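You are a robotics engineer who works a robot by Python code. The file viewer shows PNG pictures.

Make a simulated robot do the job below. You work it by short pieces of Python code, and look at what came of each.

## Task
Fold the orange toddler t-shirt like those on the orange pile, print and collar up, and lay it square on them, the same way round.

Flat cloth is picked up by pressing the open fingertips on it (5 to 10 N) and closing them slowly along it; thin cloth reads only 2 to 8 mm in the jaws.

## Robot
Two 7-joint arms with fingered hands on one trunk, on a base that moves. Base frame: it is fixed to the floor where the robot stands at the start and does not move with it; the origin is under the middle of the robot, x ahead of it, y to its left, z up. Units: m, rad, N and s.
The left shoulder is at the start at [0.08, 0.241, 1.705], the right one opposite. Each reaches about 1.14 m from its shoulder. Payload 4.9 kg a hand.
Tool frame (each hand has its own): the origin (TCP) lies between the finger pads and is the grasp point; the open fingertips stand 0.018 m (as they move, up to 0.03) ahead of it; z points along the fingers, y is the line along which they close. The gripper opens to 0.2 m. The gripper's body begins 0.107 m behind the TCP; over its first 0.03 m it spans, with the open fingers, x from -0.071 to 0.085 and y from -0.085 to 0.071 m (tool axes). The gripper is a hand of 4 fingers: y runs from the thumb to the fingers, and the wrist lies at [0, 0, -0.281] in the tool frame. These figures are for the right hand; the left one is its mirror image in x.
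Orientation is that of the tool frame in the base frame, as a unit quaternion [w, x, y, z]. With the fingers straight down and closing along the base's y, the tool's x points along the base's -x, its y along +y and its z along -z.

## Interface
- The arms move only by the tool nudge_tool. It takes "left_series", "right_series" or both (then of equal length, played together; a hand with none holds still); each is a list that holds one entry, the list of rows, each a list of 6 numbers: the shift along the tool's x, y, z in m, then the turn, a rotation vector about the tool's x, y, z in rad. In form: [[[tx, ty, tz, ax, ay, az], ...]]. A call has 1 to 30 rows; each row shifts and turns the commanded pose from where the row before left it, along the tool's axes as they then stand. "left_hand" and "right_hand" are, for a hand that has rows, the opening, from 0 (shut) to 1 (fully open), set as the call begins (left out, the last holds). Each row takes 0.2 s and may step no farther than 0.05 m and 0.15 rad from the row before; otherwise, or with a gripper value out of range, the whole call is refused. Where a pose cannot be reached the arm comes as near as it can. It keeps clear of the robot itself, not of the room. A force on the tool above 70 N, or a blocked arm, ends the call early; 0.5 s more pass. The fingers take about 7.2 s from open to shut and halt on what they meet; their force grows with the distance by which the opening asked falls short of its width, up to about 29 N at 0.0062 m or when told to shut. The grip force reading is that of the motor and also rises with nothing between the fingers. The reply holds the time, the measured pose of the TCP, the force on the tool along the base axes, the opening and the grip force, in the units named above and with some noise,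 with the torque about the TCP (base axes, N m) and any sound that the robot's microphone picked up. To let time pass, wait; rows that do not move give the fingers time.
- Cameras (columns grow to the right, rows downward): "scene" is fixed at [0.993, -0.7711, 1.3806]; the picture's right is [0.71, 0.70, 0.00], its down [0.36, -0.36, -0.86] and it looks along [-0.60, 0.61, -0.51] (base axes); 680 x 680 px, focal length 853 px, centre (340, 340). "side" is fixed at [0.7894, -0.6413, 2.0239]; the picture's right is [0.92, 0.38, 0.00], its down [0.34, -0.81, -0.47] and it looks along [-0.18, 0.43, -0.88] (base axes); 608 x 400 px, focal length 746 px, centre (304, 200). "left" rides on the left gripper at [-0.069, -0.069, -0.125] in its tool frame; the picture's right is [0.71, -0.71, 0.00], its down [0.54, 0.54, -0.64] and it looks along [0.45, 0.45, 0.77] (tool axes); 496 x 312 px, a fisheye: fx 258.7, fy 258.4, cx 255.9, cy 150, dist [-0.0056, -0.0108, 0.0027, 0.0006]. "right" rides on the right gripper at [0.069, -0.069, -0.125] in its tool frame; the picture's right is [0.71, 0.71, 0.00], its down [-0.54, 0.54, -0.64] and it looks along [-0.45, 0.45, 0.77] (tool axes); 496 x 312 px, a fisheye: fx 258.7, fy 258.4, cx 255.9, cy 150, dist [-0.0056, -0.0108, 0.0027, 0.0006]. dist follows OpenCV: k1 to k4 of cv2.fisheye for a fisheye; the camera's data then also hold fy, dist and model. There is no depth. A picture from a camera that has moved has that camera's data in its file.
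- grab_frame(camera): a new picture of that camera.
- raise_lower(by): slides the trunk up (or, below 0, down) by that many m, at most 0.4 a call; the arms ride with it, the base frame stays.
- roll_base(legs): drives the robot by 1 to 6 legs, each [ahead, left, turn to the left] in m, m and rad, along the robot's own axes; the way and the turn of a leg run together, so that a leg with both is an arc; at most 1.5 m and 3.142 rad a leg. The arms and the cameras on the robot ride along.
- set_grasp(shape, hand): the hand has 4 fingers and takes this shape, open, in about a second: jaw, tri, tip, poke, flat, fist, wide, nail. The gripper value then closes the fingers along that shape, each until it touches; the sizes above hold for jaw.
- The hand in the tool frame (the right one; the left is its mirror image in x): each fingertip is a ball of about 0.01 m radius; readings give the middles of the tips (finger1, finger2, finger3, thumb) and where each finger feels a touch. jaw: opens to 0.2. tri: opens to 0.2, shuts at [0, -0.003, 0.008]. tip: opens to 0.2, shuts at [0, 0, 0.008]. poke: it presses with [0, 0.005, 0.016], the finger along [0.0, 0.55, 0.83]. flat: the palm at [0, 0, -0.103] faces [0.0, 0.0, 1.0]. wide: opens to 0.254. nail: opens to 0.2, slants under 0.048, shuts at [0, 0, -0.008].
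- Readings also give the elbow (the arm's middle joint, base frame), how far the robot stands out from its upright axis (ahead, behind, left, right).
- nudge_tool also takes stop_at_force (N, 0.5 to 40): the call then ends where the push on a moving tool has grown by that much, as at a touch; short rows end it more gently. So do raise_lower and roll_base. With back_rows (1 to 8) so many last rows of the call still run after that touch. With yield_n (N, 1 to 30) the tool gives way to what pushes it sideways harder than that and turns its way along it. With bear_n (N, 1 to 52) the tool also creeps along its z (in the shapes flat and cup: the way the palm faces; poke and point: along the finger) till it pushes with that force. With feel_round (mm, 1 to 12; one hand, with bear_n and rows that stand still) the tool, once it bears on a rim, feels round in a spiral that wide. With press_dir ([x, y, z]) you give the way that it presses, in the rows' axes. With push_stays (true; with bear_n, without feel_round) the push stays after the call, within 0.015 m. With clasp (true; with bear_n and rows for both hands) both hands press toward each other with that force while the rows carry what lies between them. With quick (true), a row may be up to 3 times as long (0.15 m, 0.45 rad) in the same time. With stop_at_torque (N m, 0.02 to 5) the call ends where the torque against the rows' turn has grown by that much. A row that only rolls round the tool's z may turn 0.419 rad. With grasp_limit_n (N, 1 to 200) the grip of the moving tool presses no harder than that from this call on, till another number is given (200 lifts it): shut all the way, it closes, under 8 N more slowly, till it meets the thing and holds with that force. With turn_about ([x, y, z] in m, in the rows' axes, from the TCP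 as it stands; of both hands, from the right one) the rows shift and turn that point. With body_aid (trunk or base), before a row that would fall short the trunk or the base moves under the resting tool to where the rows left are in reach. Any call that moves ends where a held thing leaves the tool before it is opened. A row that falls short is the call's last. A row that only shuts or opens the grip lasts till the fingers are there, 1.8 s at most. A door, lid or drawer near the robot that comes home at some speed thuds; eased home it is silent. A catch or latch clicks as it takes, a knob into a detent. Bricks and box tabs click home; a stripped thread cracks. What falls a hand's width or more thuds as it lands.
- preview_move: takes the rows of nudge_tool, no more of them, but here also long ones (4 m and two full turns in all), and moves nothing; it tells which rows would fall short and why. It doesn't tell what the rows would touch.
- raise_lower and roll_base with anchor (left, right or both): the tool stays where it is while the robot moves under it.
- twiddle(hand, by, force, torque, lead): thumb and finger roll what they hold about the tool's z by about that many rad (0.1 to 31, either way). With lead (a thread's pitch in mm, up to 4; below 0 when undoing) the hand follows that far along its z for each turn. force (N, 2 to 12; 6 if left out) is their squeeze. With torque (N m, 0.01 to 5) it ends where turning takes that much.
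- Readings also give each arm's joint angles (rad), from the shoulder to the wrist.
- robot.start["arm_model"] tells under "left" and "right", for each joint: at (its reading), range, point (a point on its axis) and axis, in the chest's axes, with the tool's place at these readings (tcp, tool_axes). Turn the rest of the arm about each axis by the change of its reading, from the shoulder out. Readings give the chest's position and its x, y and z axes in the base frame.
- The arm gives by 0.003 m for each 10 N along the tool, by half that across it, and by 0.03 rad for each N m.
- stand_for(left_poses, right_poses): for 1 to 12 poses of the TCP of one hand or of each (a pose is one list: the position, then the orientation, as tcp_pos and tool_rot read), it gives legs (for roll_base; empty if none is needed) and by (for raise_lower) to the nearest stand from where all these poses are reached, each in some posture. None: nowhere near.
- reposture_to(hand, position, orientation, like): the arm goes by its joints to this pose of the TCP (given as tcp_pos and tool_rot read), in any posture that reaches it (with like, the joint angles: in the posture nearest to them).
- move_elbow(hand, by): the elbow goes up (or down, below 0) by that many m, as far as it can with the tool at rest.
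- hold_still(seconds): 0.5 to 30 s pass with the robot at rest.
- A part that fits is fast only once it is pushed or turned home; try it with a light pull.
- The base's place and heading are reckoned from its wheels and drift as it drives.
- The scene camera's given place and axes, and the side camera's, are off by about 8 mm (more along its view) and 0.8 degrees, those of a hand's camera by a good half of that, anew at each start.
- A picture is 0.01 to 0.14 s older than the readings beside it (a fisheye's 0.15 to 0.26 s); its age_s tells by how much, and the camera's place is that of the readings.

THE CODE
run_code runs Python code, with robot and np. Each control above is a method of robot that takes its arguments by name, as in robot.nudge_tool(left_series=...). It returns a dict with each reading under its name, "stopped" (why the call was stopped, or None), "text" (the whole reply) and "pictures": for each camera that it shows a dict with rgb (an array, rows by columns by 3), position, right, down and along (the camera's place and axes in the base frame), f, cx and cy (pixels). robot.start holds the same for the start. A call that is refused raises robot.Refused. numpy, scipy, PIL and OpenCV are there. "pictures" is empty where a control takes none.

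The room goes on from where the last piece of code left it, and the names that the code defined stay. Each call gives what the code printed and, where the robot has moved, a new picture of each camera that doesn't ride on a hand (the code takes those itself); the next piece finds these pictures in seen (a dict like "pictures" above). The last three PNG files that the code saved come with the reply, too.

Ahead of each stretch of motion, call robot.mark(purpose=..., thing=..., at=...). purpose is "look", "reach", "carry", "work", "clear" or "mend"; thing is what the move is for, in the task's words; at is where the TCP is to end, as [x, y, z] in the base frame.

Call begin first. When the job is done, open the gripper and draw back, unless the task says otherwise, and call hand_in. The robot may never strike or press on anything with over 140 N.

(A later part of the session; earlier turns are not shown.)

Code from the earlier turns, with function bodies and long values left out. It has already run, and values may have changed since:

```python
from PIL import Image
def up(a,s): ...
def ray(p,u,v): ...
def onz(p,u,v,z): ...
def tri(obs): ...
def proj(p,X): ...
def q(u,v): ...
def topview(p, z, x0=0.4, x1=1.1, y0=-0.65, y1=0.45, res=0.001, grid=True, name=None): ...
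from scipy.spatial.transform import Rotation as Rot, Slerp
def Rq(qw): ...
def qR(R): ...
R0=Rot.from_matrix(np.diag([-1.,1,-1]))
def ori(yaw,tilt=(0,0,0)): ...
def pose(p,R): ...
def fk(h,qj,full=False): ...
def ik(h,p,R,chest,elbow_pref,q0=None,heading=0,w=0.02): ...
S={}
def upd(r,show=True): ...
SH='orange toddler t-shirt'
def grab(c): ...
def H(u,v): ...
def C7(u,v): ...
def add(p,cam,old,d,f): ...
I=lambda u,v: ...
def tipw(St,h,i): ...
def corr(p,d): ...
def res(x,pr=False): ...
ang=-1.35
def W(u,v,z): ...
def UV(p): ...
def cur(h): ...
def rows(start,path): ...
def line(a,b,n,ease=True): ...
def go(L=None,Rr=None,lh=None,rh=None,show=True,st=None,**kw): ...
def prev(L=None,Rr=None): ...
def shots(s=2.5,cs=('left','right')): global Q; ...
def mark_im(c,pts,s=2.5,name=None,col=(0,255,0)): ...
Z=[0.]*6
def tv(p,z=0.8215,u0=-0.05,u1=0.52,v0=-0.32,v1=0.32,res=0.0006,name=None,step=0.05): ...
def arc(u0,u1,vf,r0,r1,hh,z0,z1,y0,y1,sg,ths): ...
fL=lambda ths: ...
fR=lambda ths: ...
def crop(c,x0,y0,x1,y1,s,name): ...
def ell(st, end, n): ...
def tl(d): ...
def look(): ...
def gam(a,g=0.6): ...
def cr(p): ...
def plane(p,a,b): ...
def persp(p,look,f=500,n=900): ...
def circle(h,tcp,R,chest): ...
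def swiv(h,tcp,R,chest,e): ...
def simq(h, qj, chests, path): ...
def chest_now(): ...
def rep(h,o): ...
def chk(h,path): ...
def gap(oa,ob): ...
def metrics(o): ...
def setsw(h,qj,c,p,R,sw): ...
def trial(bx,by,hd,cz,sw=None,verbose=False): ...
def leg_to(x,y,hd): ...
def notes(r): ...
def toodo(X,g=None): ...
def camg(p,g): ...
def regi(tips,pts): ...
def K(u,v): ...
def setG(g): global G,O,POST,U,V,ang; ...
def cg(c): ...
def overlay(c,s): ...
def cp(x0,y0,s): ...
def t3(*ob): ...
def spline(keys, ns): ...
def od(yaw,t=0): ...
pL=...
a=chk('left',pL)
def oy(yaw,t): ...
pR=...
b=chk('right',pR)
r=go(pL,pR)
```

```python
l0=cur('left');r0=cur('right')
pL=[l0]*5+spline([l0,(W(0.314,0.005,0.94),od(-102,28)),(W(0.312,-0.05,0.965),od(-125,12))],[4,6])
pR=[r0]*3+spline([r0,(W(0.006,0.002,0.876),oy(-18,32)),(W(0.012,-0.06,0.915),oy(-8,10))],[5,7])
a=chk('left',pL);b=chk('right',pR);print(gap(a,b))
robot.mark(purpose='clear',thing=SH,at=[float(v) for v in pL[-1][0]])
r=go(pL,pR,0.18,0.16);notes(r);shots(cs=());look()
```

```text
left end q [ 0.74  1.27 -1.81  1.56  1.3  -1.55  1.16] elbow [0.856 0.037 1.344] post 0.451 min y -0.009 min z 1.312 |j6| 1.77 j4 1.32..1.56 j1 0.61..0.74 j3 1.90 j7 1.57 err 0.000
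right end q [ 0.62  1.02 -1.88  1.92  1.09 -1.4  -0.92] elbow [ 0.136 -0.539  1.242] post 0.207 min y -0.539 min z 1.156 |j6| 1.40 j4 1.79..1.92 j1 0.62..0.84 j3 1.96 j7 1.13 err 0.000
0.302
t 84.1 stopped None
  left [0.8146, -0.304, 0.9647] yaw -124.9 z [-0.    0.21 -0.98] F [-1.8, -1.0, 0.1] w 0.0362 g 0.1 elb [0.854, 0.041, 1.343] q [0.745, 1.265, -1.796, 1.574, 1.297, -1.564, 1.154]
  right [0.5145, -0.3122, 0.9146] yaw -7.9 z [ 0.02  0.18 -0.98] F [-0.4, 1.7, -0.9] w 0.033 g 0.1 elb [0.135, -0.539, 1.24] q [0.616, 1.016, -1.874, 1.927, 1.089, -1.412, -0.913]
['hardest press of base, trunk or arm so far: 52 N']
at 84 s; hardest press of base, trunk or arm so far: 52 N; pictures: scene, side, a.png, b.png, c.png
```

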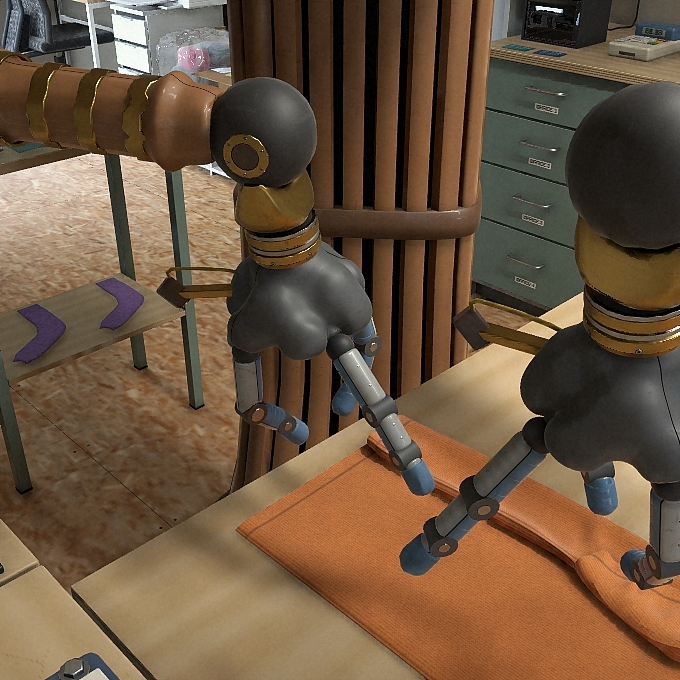

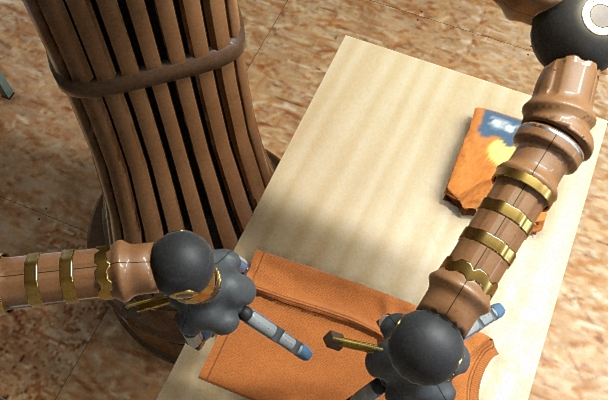

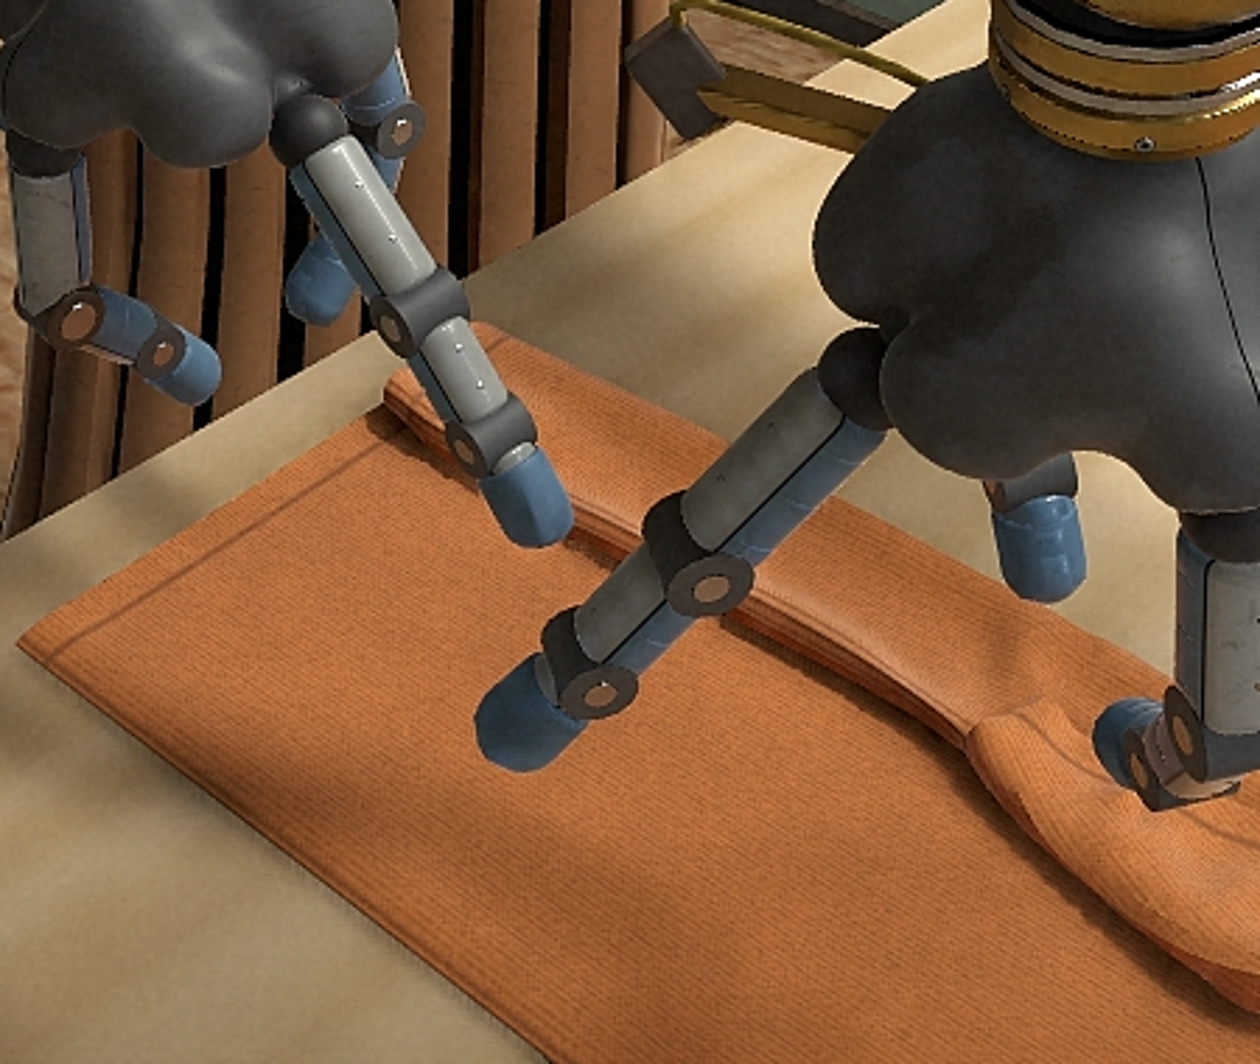

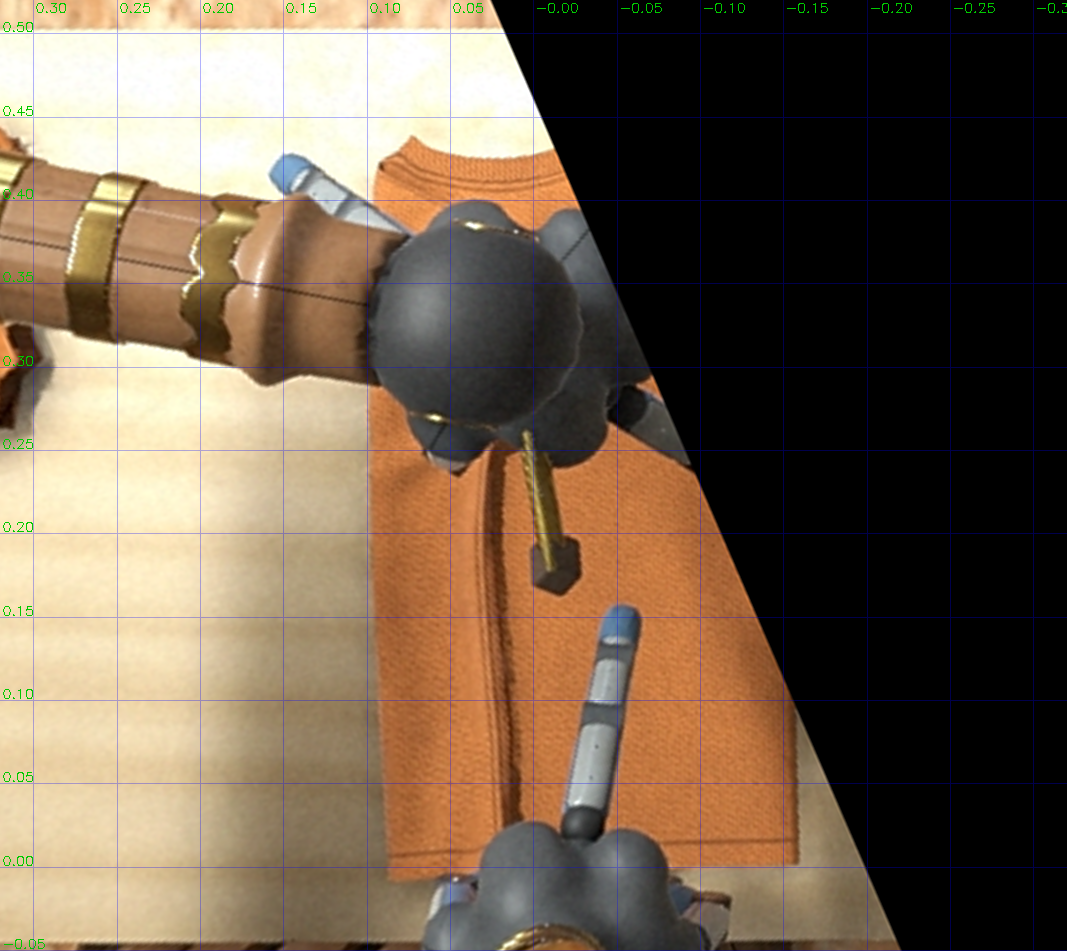

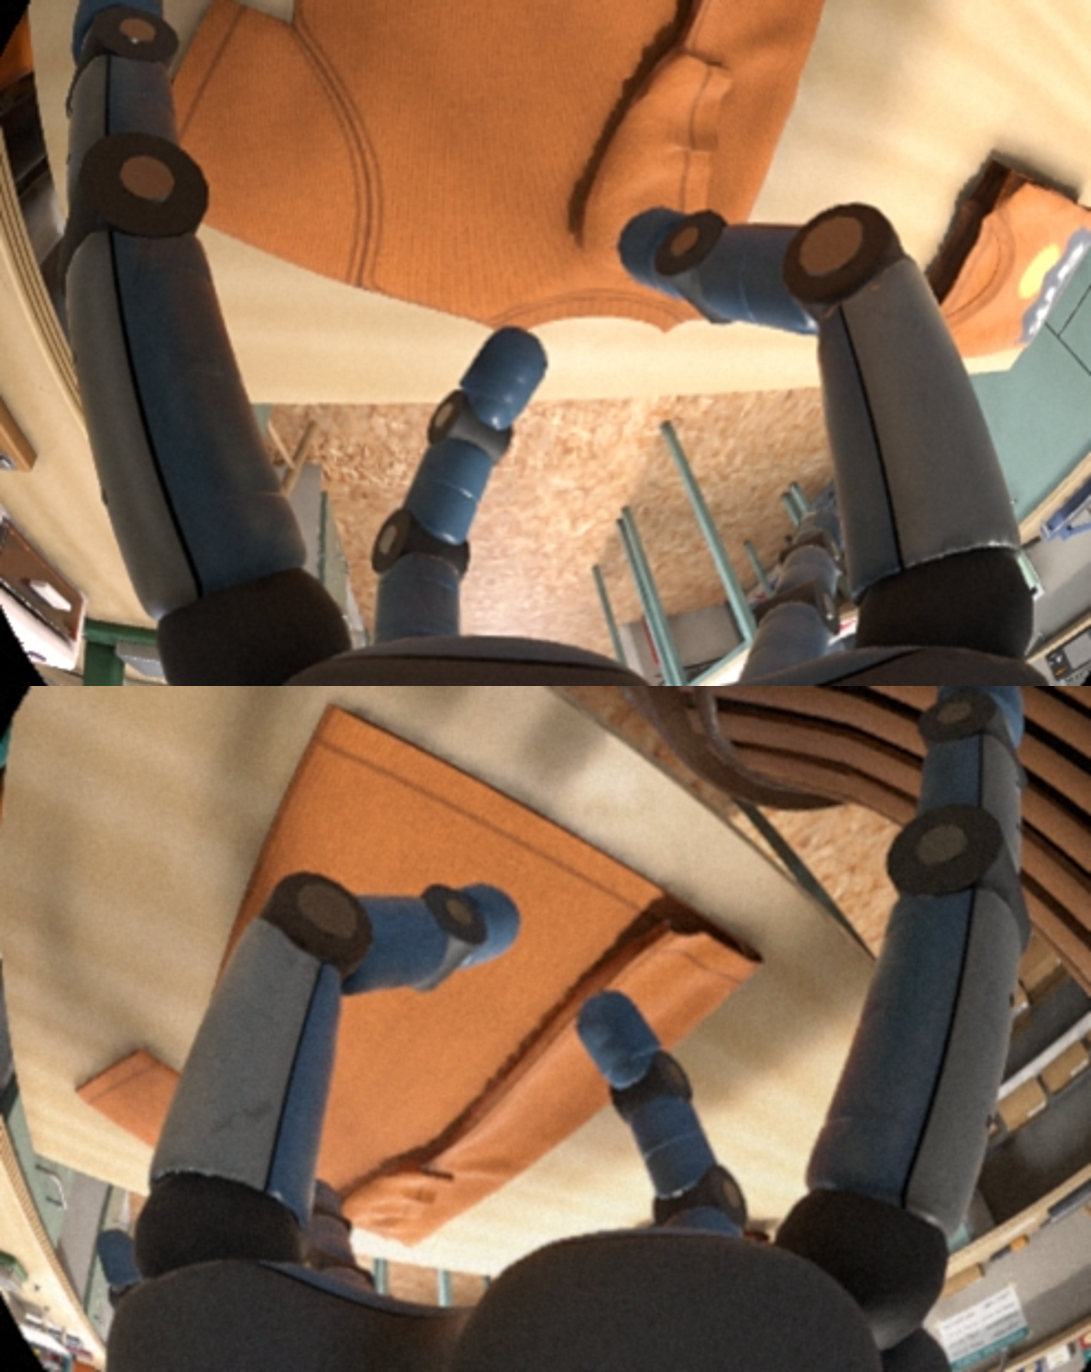

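```python
tv(Q['left'],z=0.826,u0=0.15,u1=0.5,v0=-0.3,v1=0.15,res=0.0004,name='a.png')
up(Q['left']['rgb'][0:160,230:380],7).save('b.png');crop('scene',540,510,680,680,6,'c.png')
print('hemR',UV(onz(Q['right'],*K(333,704),0.8215)))
```

```text
hemR [-0.0033 -0.1587]
at 84 s; hardest press of base, trunk or arm so far: 52 N; pictures: a.png, b.png, c.png
```

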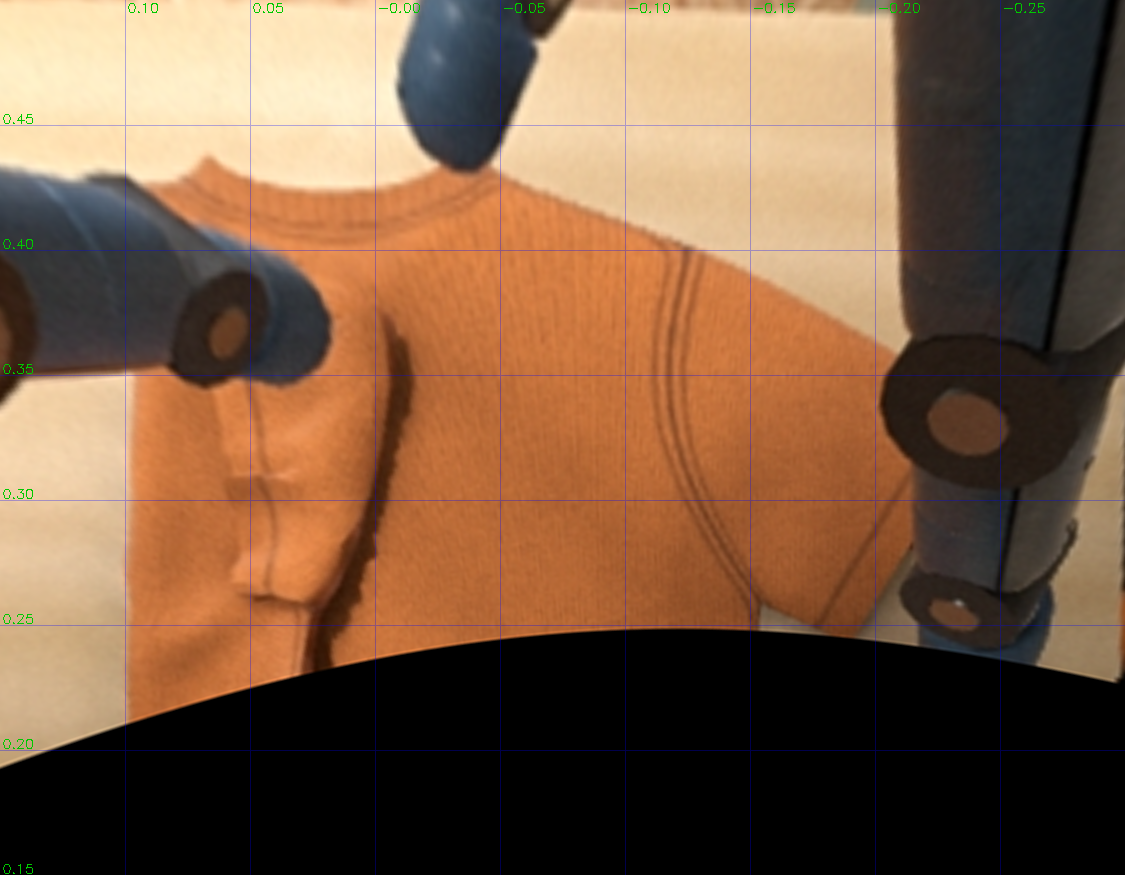

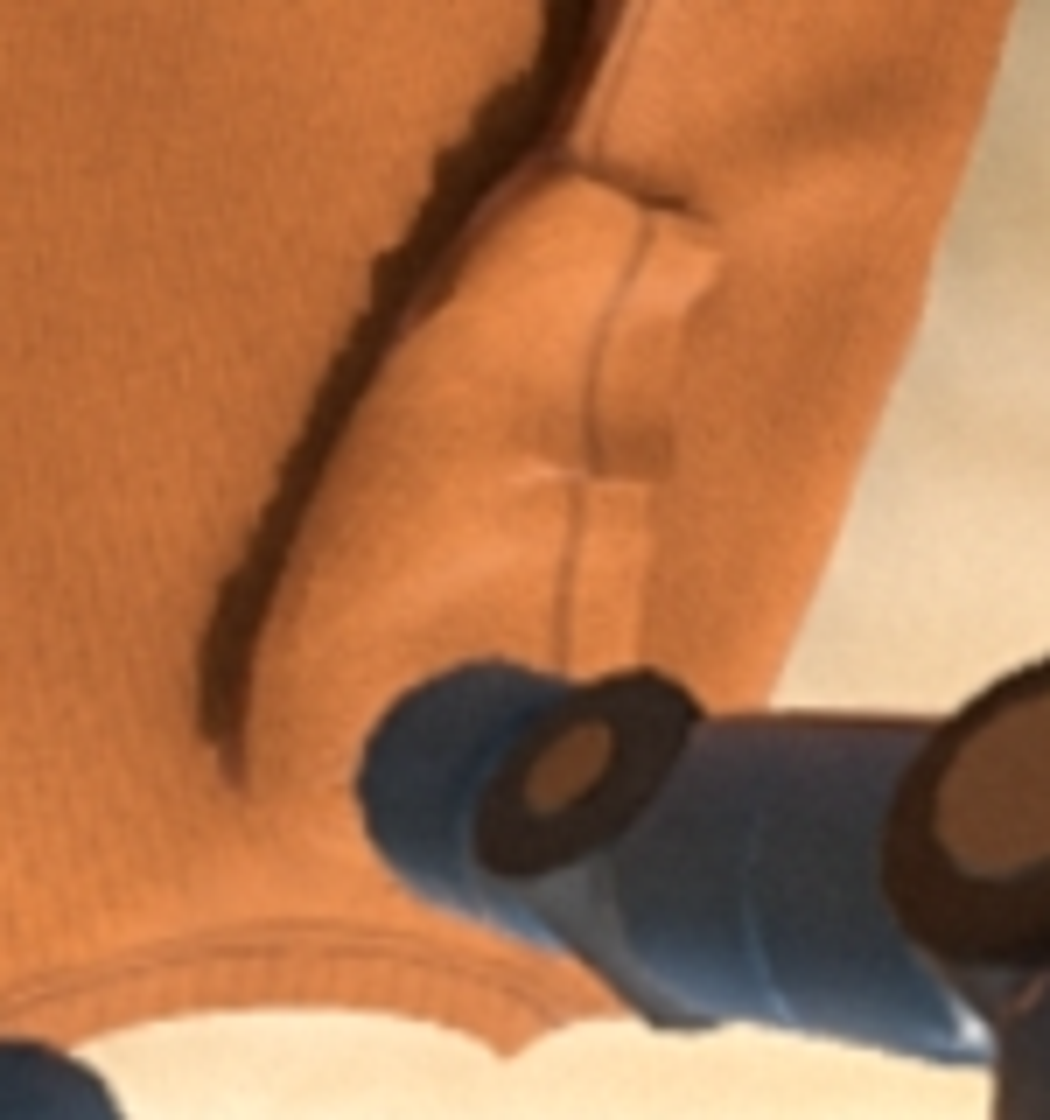

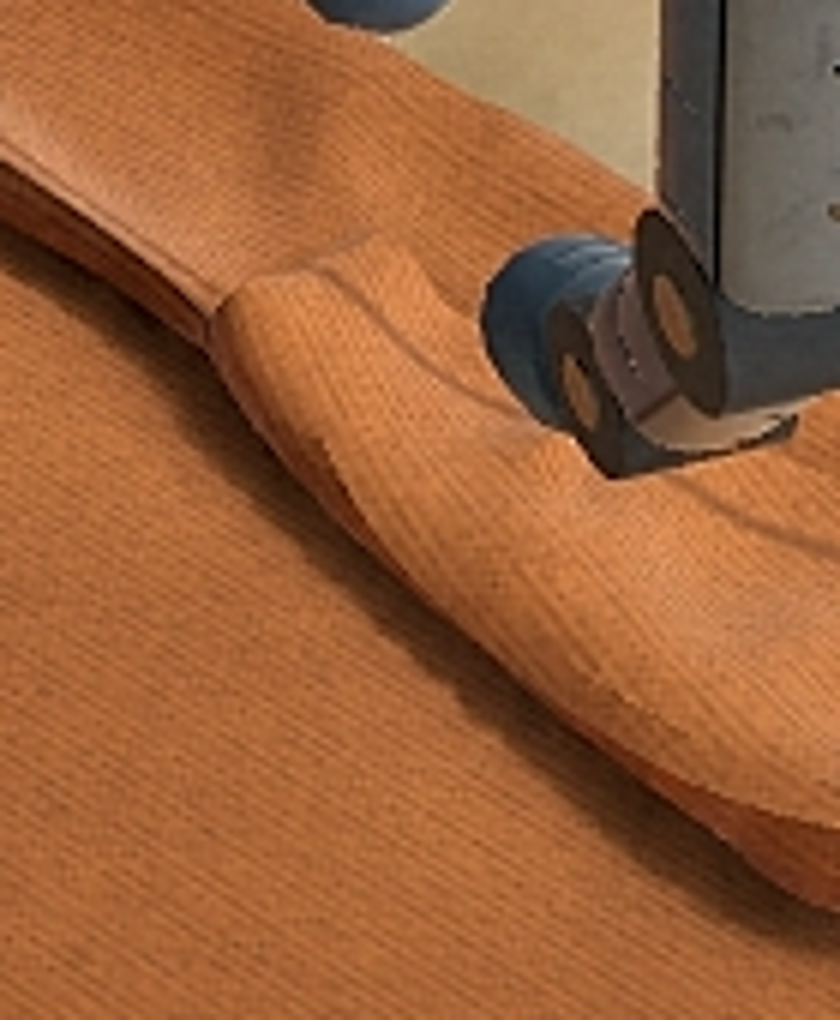

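```python
A_=cp(230,0,7);B_=cp(540,510,6)
for nm,a,b in [('low corner',(720,255),(392,230)),('pleat',(650,482),(572,440)),('pit',(555,160),(212,325)),('stitch',(652,215),(312,270))]:
    print(nm,*t3((Q['left'],*A_(*a)),(Q['scene'],*B_(*b))))
for nm,c,a in [('sRl','left',(228,2)),('pitR','left',(294,22)),('sRl','right',(139,1050)),('sRt','right',(77,1091)),('nL','left',(668,332))]:
    print(nm,UV(onz(Q[c],*K(*a),0.8215)))
print('hemR',UV(onz(Q['scene'],236,529,0.8215)),UV(onz(Q['side'],199,379,0.8215)))
```

```text
low corner [0.2647 0.0489 0.8405] [0.0003, 0.0003]
pleat [0.3027 0.0459 0.8334] [0.0062, 0.0062]
pit [0.2553 0.0191 0.836 ] [0.001, 0.001]
stitch [0.2606 0.0358 0.839 ] [0.0006, 0.0006]
sRl [ 0.2472 -0.1855]
pitR [ 0.2589 -0.1539]
sRl [ 0.2474 -0.1966]
sRt [ 0.333 -0.247]
nL [0.4413 0.0723]
hemR [ 0.002 -0.158] [ 0.0052 -0.1605]
at 84 s; hardest press of base, trunk or arm so far: 52 N; pictures: none, as the robot has not moved
```

```python
pL=spline([cur('left'),(W(0.312,0.05,0.90),od(-98,2)),(W(0.312,0.071,0.868),od(-88)),(W(0.312,0.071,0.8485),od(-88))],[9,3,3])
pR=spline([cur('right'),(W(0.015,-0.135,0.885),oy(0,1)),(W(0.015,-0.145,0.858),oy(0,0))],[10,5])
a=chk('left',pL);b=chk('right',pR);print(gap(a,b))
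robot.mark(purpose='mend',thing=SH,at=[float(v) for v in pL[-1][0]])
r=go(pL,pR);notes(r);shots(cs=());look()
```

```text
left end q [ 1.18  1.05 -1.98  1.78  0.96 -1.33  1.7 ] elbow [0.818 0.214 1.25 ] post 0.465 min y 0.037 min z 1.250 |j6| 1.56 j4 1.55..1.82 j1 0.73..1.19 j3 1.98 j7 1.71 err 0.000
right end q [ 0.59  1.06 -1.96  1.77  0.98 -1.34 -1.1 ] elbow [ 0.147 -0.545  1.255] post 0.180 min y -0.551 min z 1.241 |j6| 1.41 j4 1.77..1.92 j1 0.59..0.62 j3 1.96 j7 1.10 err 0.000
0.301
t 87.6 stopped None
  left [0.8145, -0.1821, 0.8484] yaw -88.1 z [ 0.  0. -1.] F [-2.3, 0.9, -0.5] w 0.0362 g 0.1 elb [0.813, 0.218, 1.251] q [1.192, 1.052, -1.983, 1.789, 0.955, -1.335, 1.7]
  right [0.5168, -0.3983, 0.8579] yaw -0.3 z [ 0.  0. -1.] F [-1.1, -0.9, 1.8] w 0.033 g 0.1 elb [0.144, -0.547, 1.256] q [0.592, 1.065, -1.958, 1.777, 0.977, -1.342, -1.087]
['hardest press of base, trunk or arm so far: 52 N']
at 88 s; hardest press of base, trunk or arm so far: 52 N; pictures: scene, side, a.png, b.png, c.png
```

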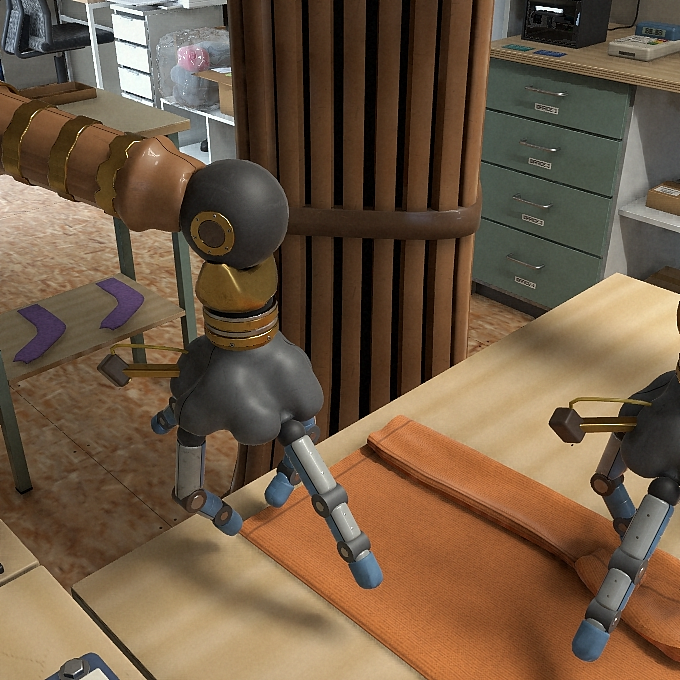

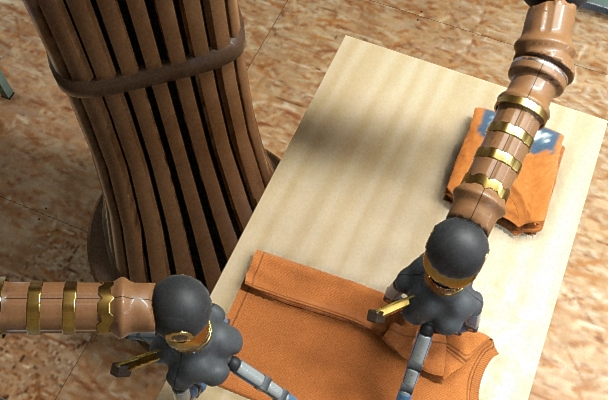

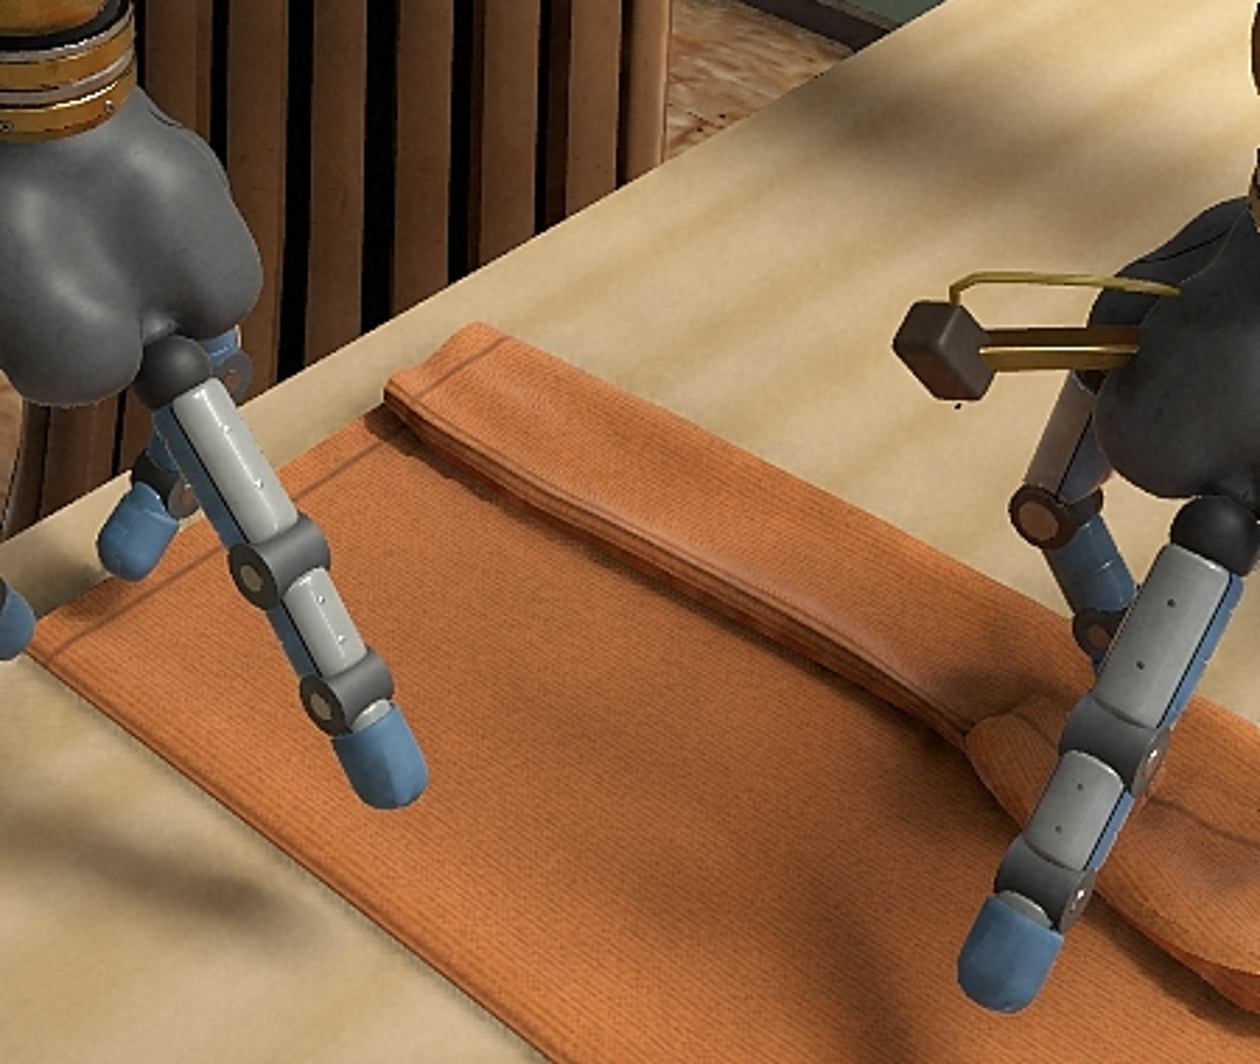

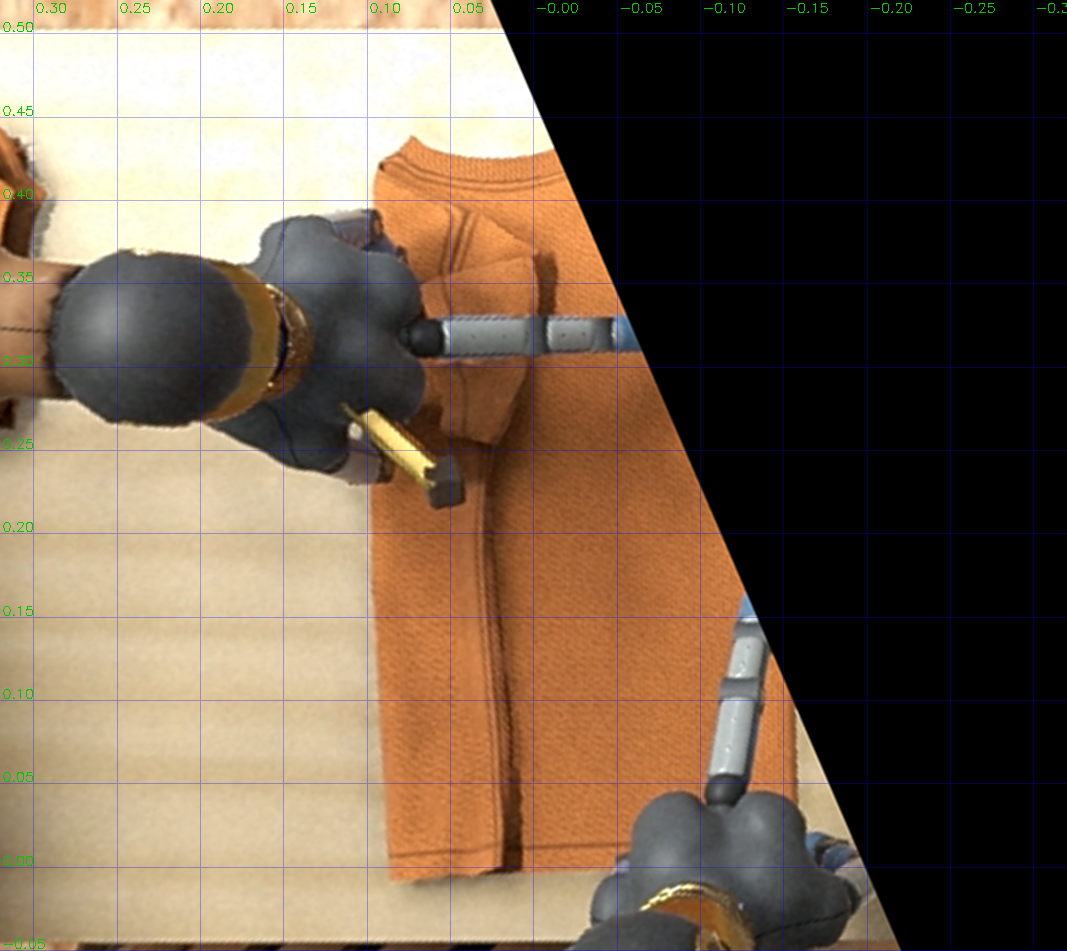

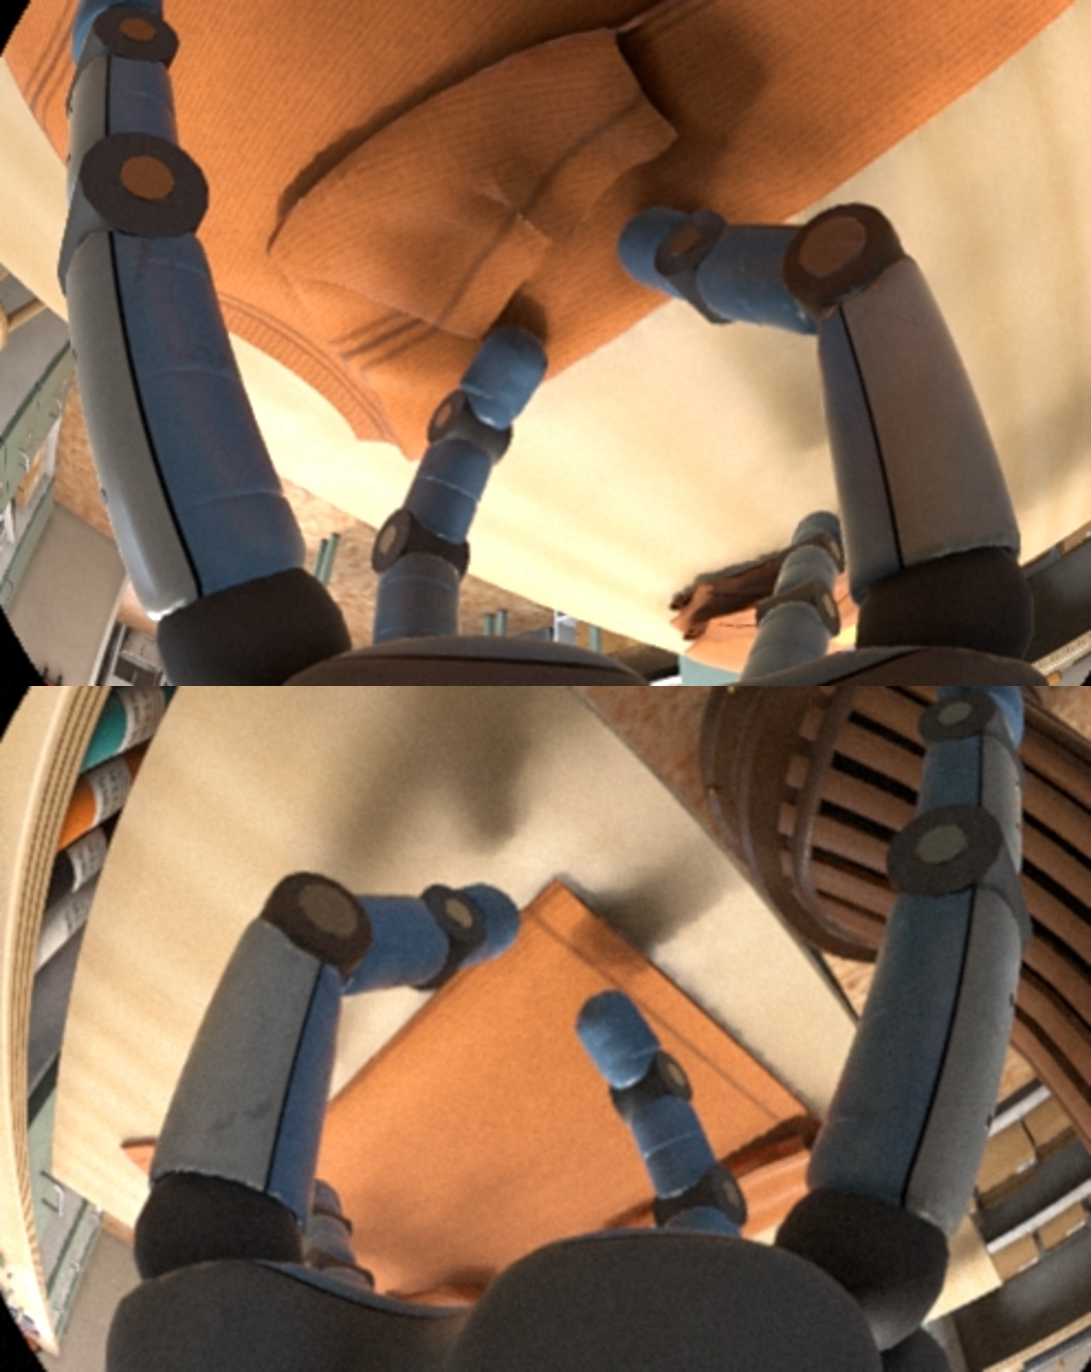

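```python
pL=spline([cur('left'),(W(0.312,0.060,0.847),od(-90)),(W(0.305,0.005,0.848),od(-102))],[2,9])
robot.mark(purpose='mend',thing=SH,at=[float(v) for v in W(0.29,-0.07,0.85)])
r=go(pL);notes(r);shots(cs=('left',));crop('scene',480,440,680,680,4,'a.png');tv(Q['side'],name='b.png');
```

```text
t 90.5 stopped None
  left [0.8073, -0.2486, 0.8482] yaw -102.0 z [ 0.   -0.01 -1.  ] F [-2.0, 0.3, -0.4] w 0.0362 g 0.0 elb [0.828, 0.149, 1.261] q [1.009, 1.077, -1.939, 1.684, 1.012, -1.299, 1.517]
  right [0.5166, -0.3982, 0.858] yaw -0.3 z [ 0.  0. -1.] F [-1.0, -0.8, 1.7] w 0.033 g 0.1 elb [0.144, -0.547, 1.256] q [0.592, 1.065, -1.958, 1.778, 0.977, -1.344, -1.086]
['hardest press of base, trunk or arm so far: 52 N']
at 91 s; hardest press of base, trunk or arm so far: 52 N; pictures: scene, side, left.png, a.png, b.png
```

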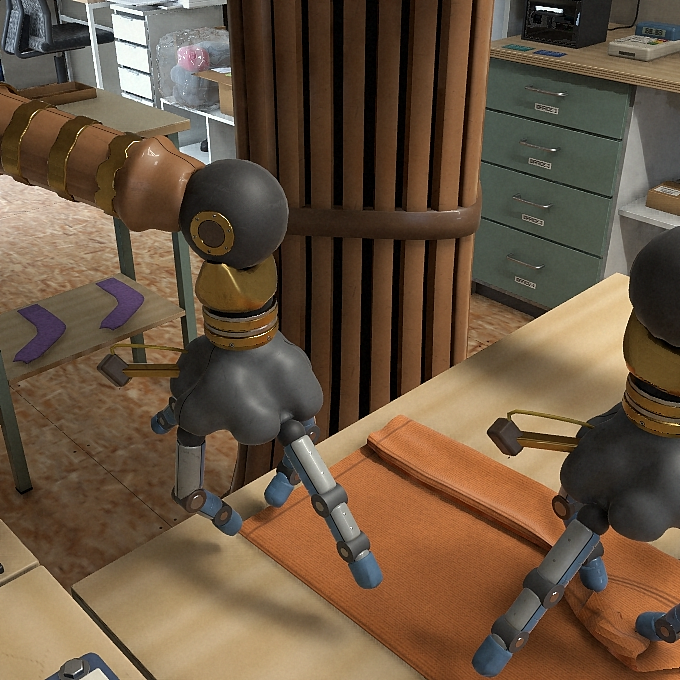

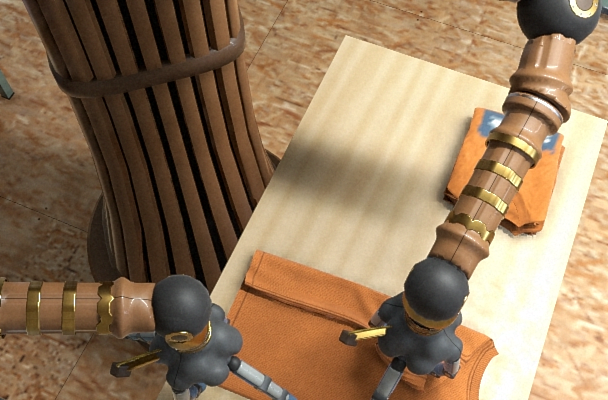

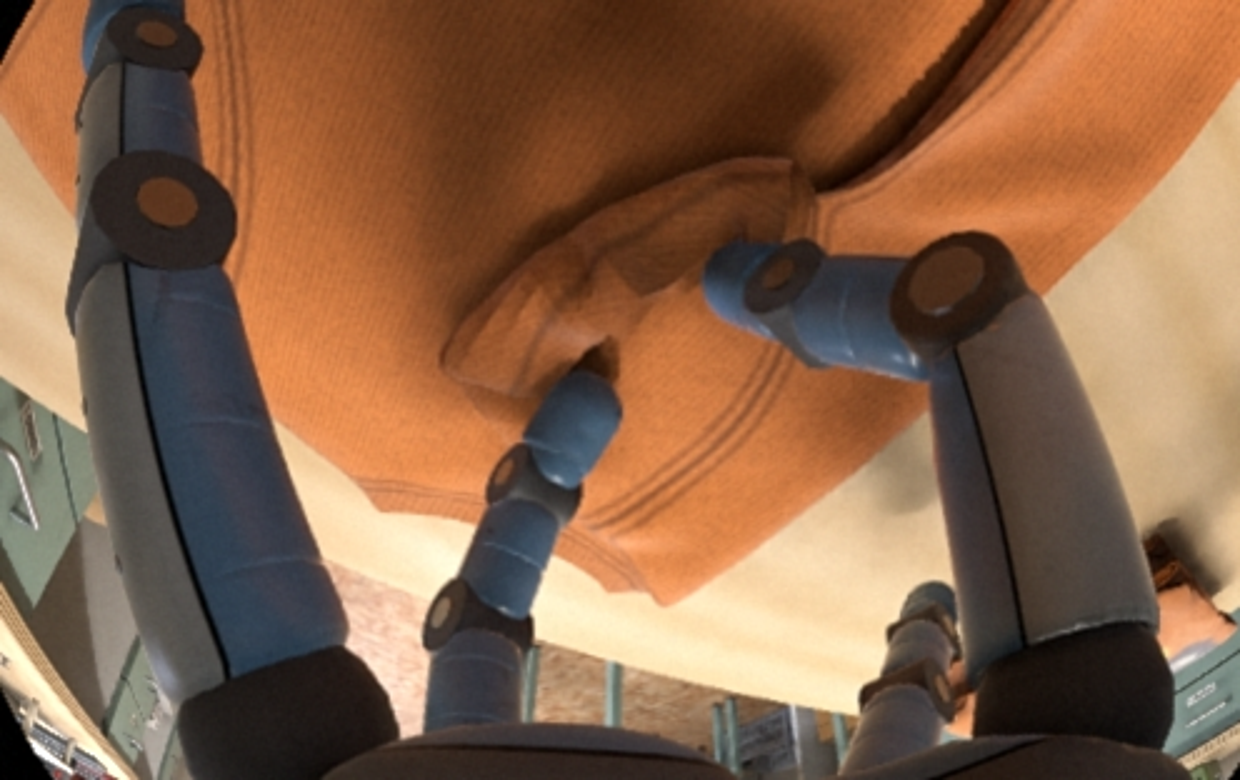

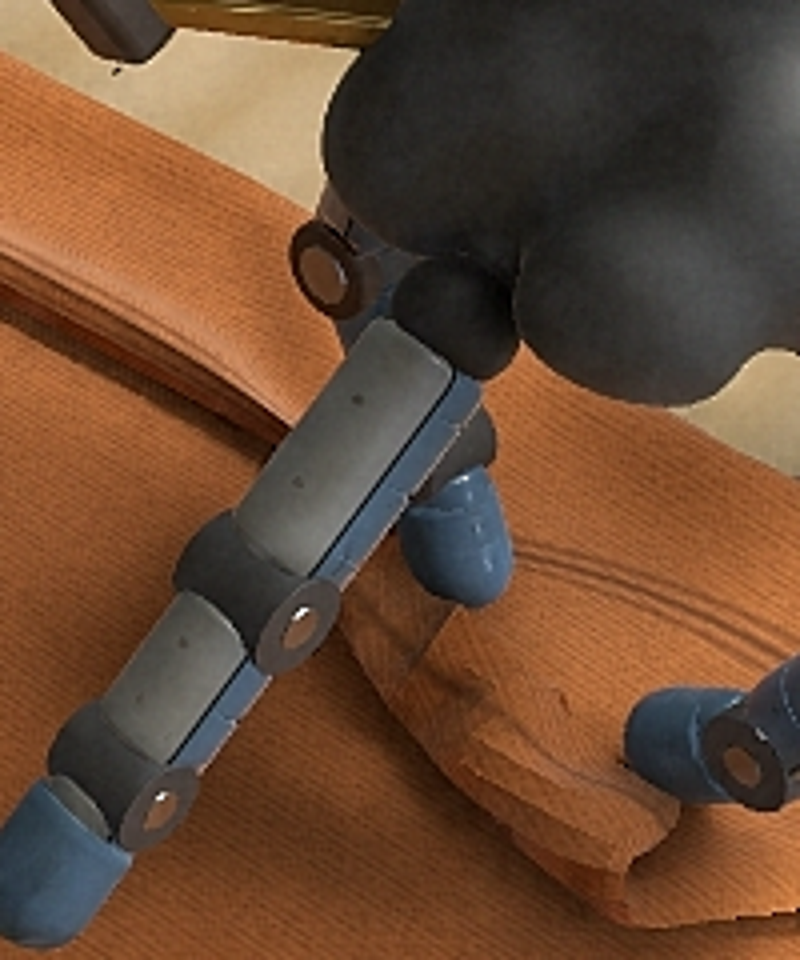

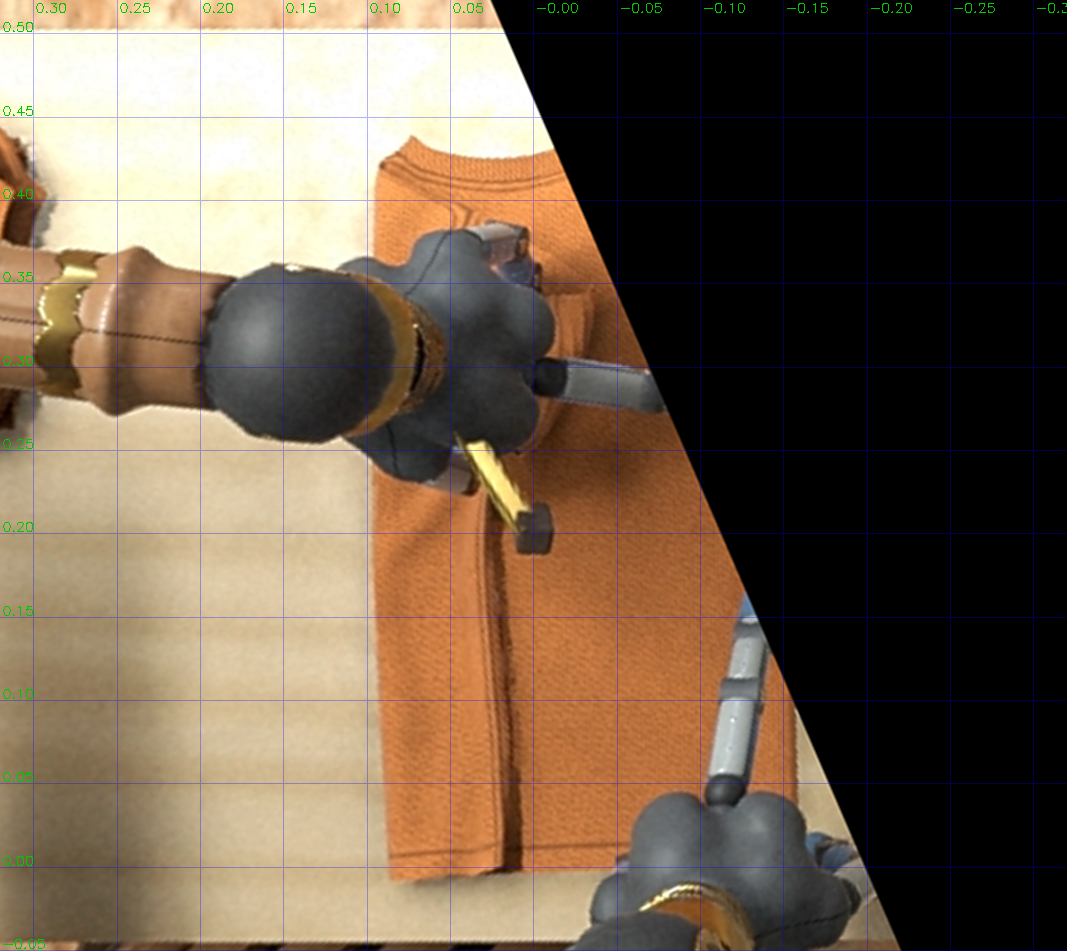

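```python
pL=spline([cur('left'),(W(0.291,-0.045,0.848),od(-114)),(W(0.279,-0.082,0.851),od(-121)),(W(0.285,-0.13,0.885),od(-150)),(W(0.302,-0.20,0.885),od(-198)),(W(0.3035,-0.2075,0.862),od(-207))],[7,5,5,8,3])
r0=cur('right');eR=(W(0.02,-0.146,0.858),oy(-30,2))
pR=line(r0,eR,12)+[eR]*(len(pL)-12)
a=chk('left',pL);b=chk('right',pR);print(gap(a,b))
def tipgap(pL,pR,rad=0.146):
    def T(x): return np.array([x[0]+x[1].apply([s_*rad*k,0,-0.012-0.11*(1-k)]) for s_ in(-1,1) for k in(1,0.8,0.6)])
    return [round(float(np.linalg.norm(T(a)[:,None]-T(b)[None],axis=2).min()),3) for a,b in zip(pL,pR)]
print(tipgap(pL,pR));prev(pL,pR)
```

```text
left end q [ 0.41  1.2  -1.86  1.08  1.36 -1.16 -0.4 ] elbow [ 0.793 -0.084  1.315] post 0.408 min y -0.084 min z 1.259 |j6| 1.30 j4 1.08..1.67 j1 0.41..1.00 j3 1.94 j7 1.51 err 0.000
right end q [ 0.64  0.96 -1.88  1.75  0.93 -1.4  -0.67] elbow [ 0.128 -0.525  1.221] post 0.181 min y -0.546 min z 1.221 |j6| 1.40 j4 1.75..1.77 j1 0.59..0.64 j3 1.96 j7 1.10 err 0.000
0.264
[0.109, 0.102, 0.096, 0.091, 0.086, 0.081, 0.077, 0.074, 0.07, 0.066, 0.062, 0.059, 0.047, 0.038, 0.033, 0.033, 0.034, 0.034, 0.032, 0.032, 0.035, 0.04, 0.047, 0.055, 0.066, 0.071, 0.077, 0.083]
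every row is in reach
left fingertips at the last pose, as now bent (base frame): [[0.675, -0.395, 0.874], [0.792, -0.486, 0.853], [0.935, -0.528, 0.874], [0.818, -0.436, 0.853]]
right fingertips at the last pose, as now bent (base frame): [[0.396, -0.327, 0.87], [0.535, -0.377, 0.851], [0.648, -0.473, 0.872], [0.509, -0.422, 0.849]]
at 91 s; hardest press of base, trunk or arm so far: 52 N; pictures: scene, side
```

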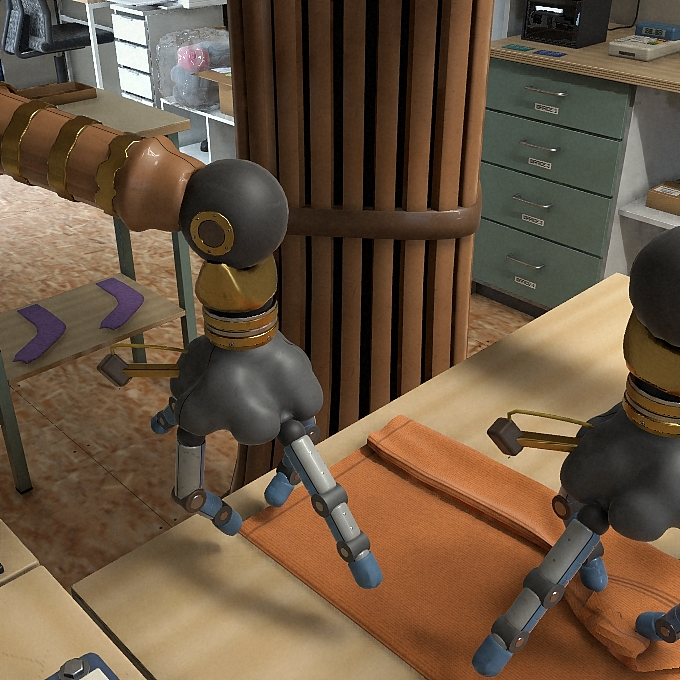

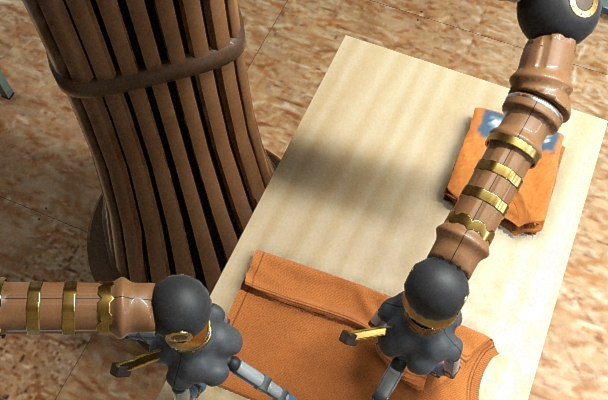

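```python
pL=spline([cur('left'),(W(0.292,-0.045,0.848),od(-112)),(W(0.283,-0.082,0.851),od(-117)),(W(0.315,-0.115,0.885),od(-148)),(W(0.315,-0.19,0.885),od(-198)),(W(0.3035,-0.2075,0.862),od(-207))],[7,5,5,8,4])
pR=line(r0,eR,12)+[eR]*(len(pL)-12)
print(min(tipgap(pL,pR)))
r=go(pL,pR);notes(r);shots(cs=());look()
for h in ['left','right']:
    t=[tipw(S,h,i) for i in (1,3)]
    mark_im(h,[np.r_[a[:2],0.821] for a in t],s=2.2,name=h+'_m.png')
Image.fromarray(np.vstack([np.array(Image.open(h+'_m.png')) for h in('left','right')])).save('c.png');Image.open('a.png').save('a.png');Image.open('b.png').save('b.png')
```

```text
0.056
t 97.5 stopped None
  left [0.8044, -0.4613, 0.8609] yaw 153.2 z [ 0.    0.01 -1.  ] F [-0.6, 0.3, -1.1] w 0.0362 g 0.1 elb [0.794, -0.08, 1.317] q [0.424, 1.21, -1.857, 1.108, 1.349, -1.168, -0.375]
  right [0.5213, -0.3994, 0.8584] yaw -30.2 z [ 0.02  0.03 -1.  ] F [-1.9, 1.9, 1.1] w 0.033 g 0.0 elb [0.124, -0.528, 1.221] q [0.644, 0.967, -1.878, 1.773, 0.929, -1.41, -0.654]
['hardest press of base, trunk or arm so far: 52 N']
at 98 s; hardest press of base, trunk or arm so far: 52 N; pictures: scene, side, c.png, a.png, b.png
```

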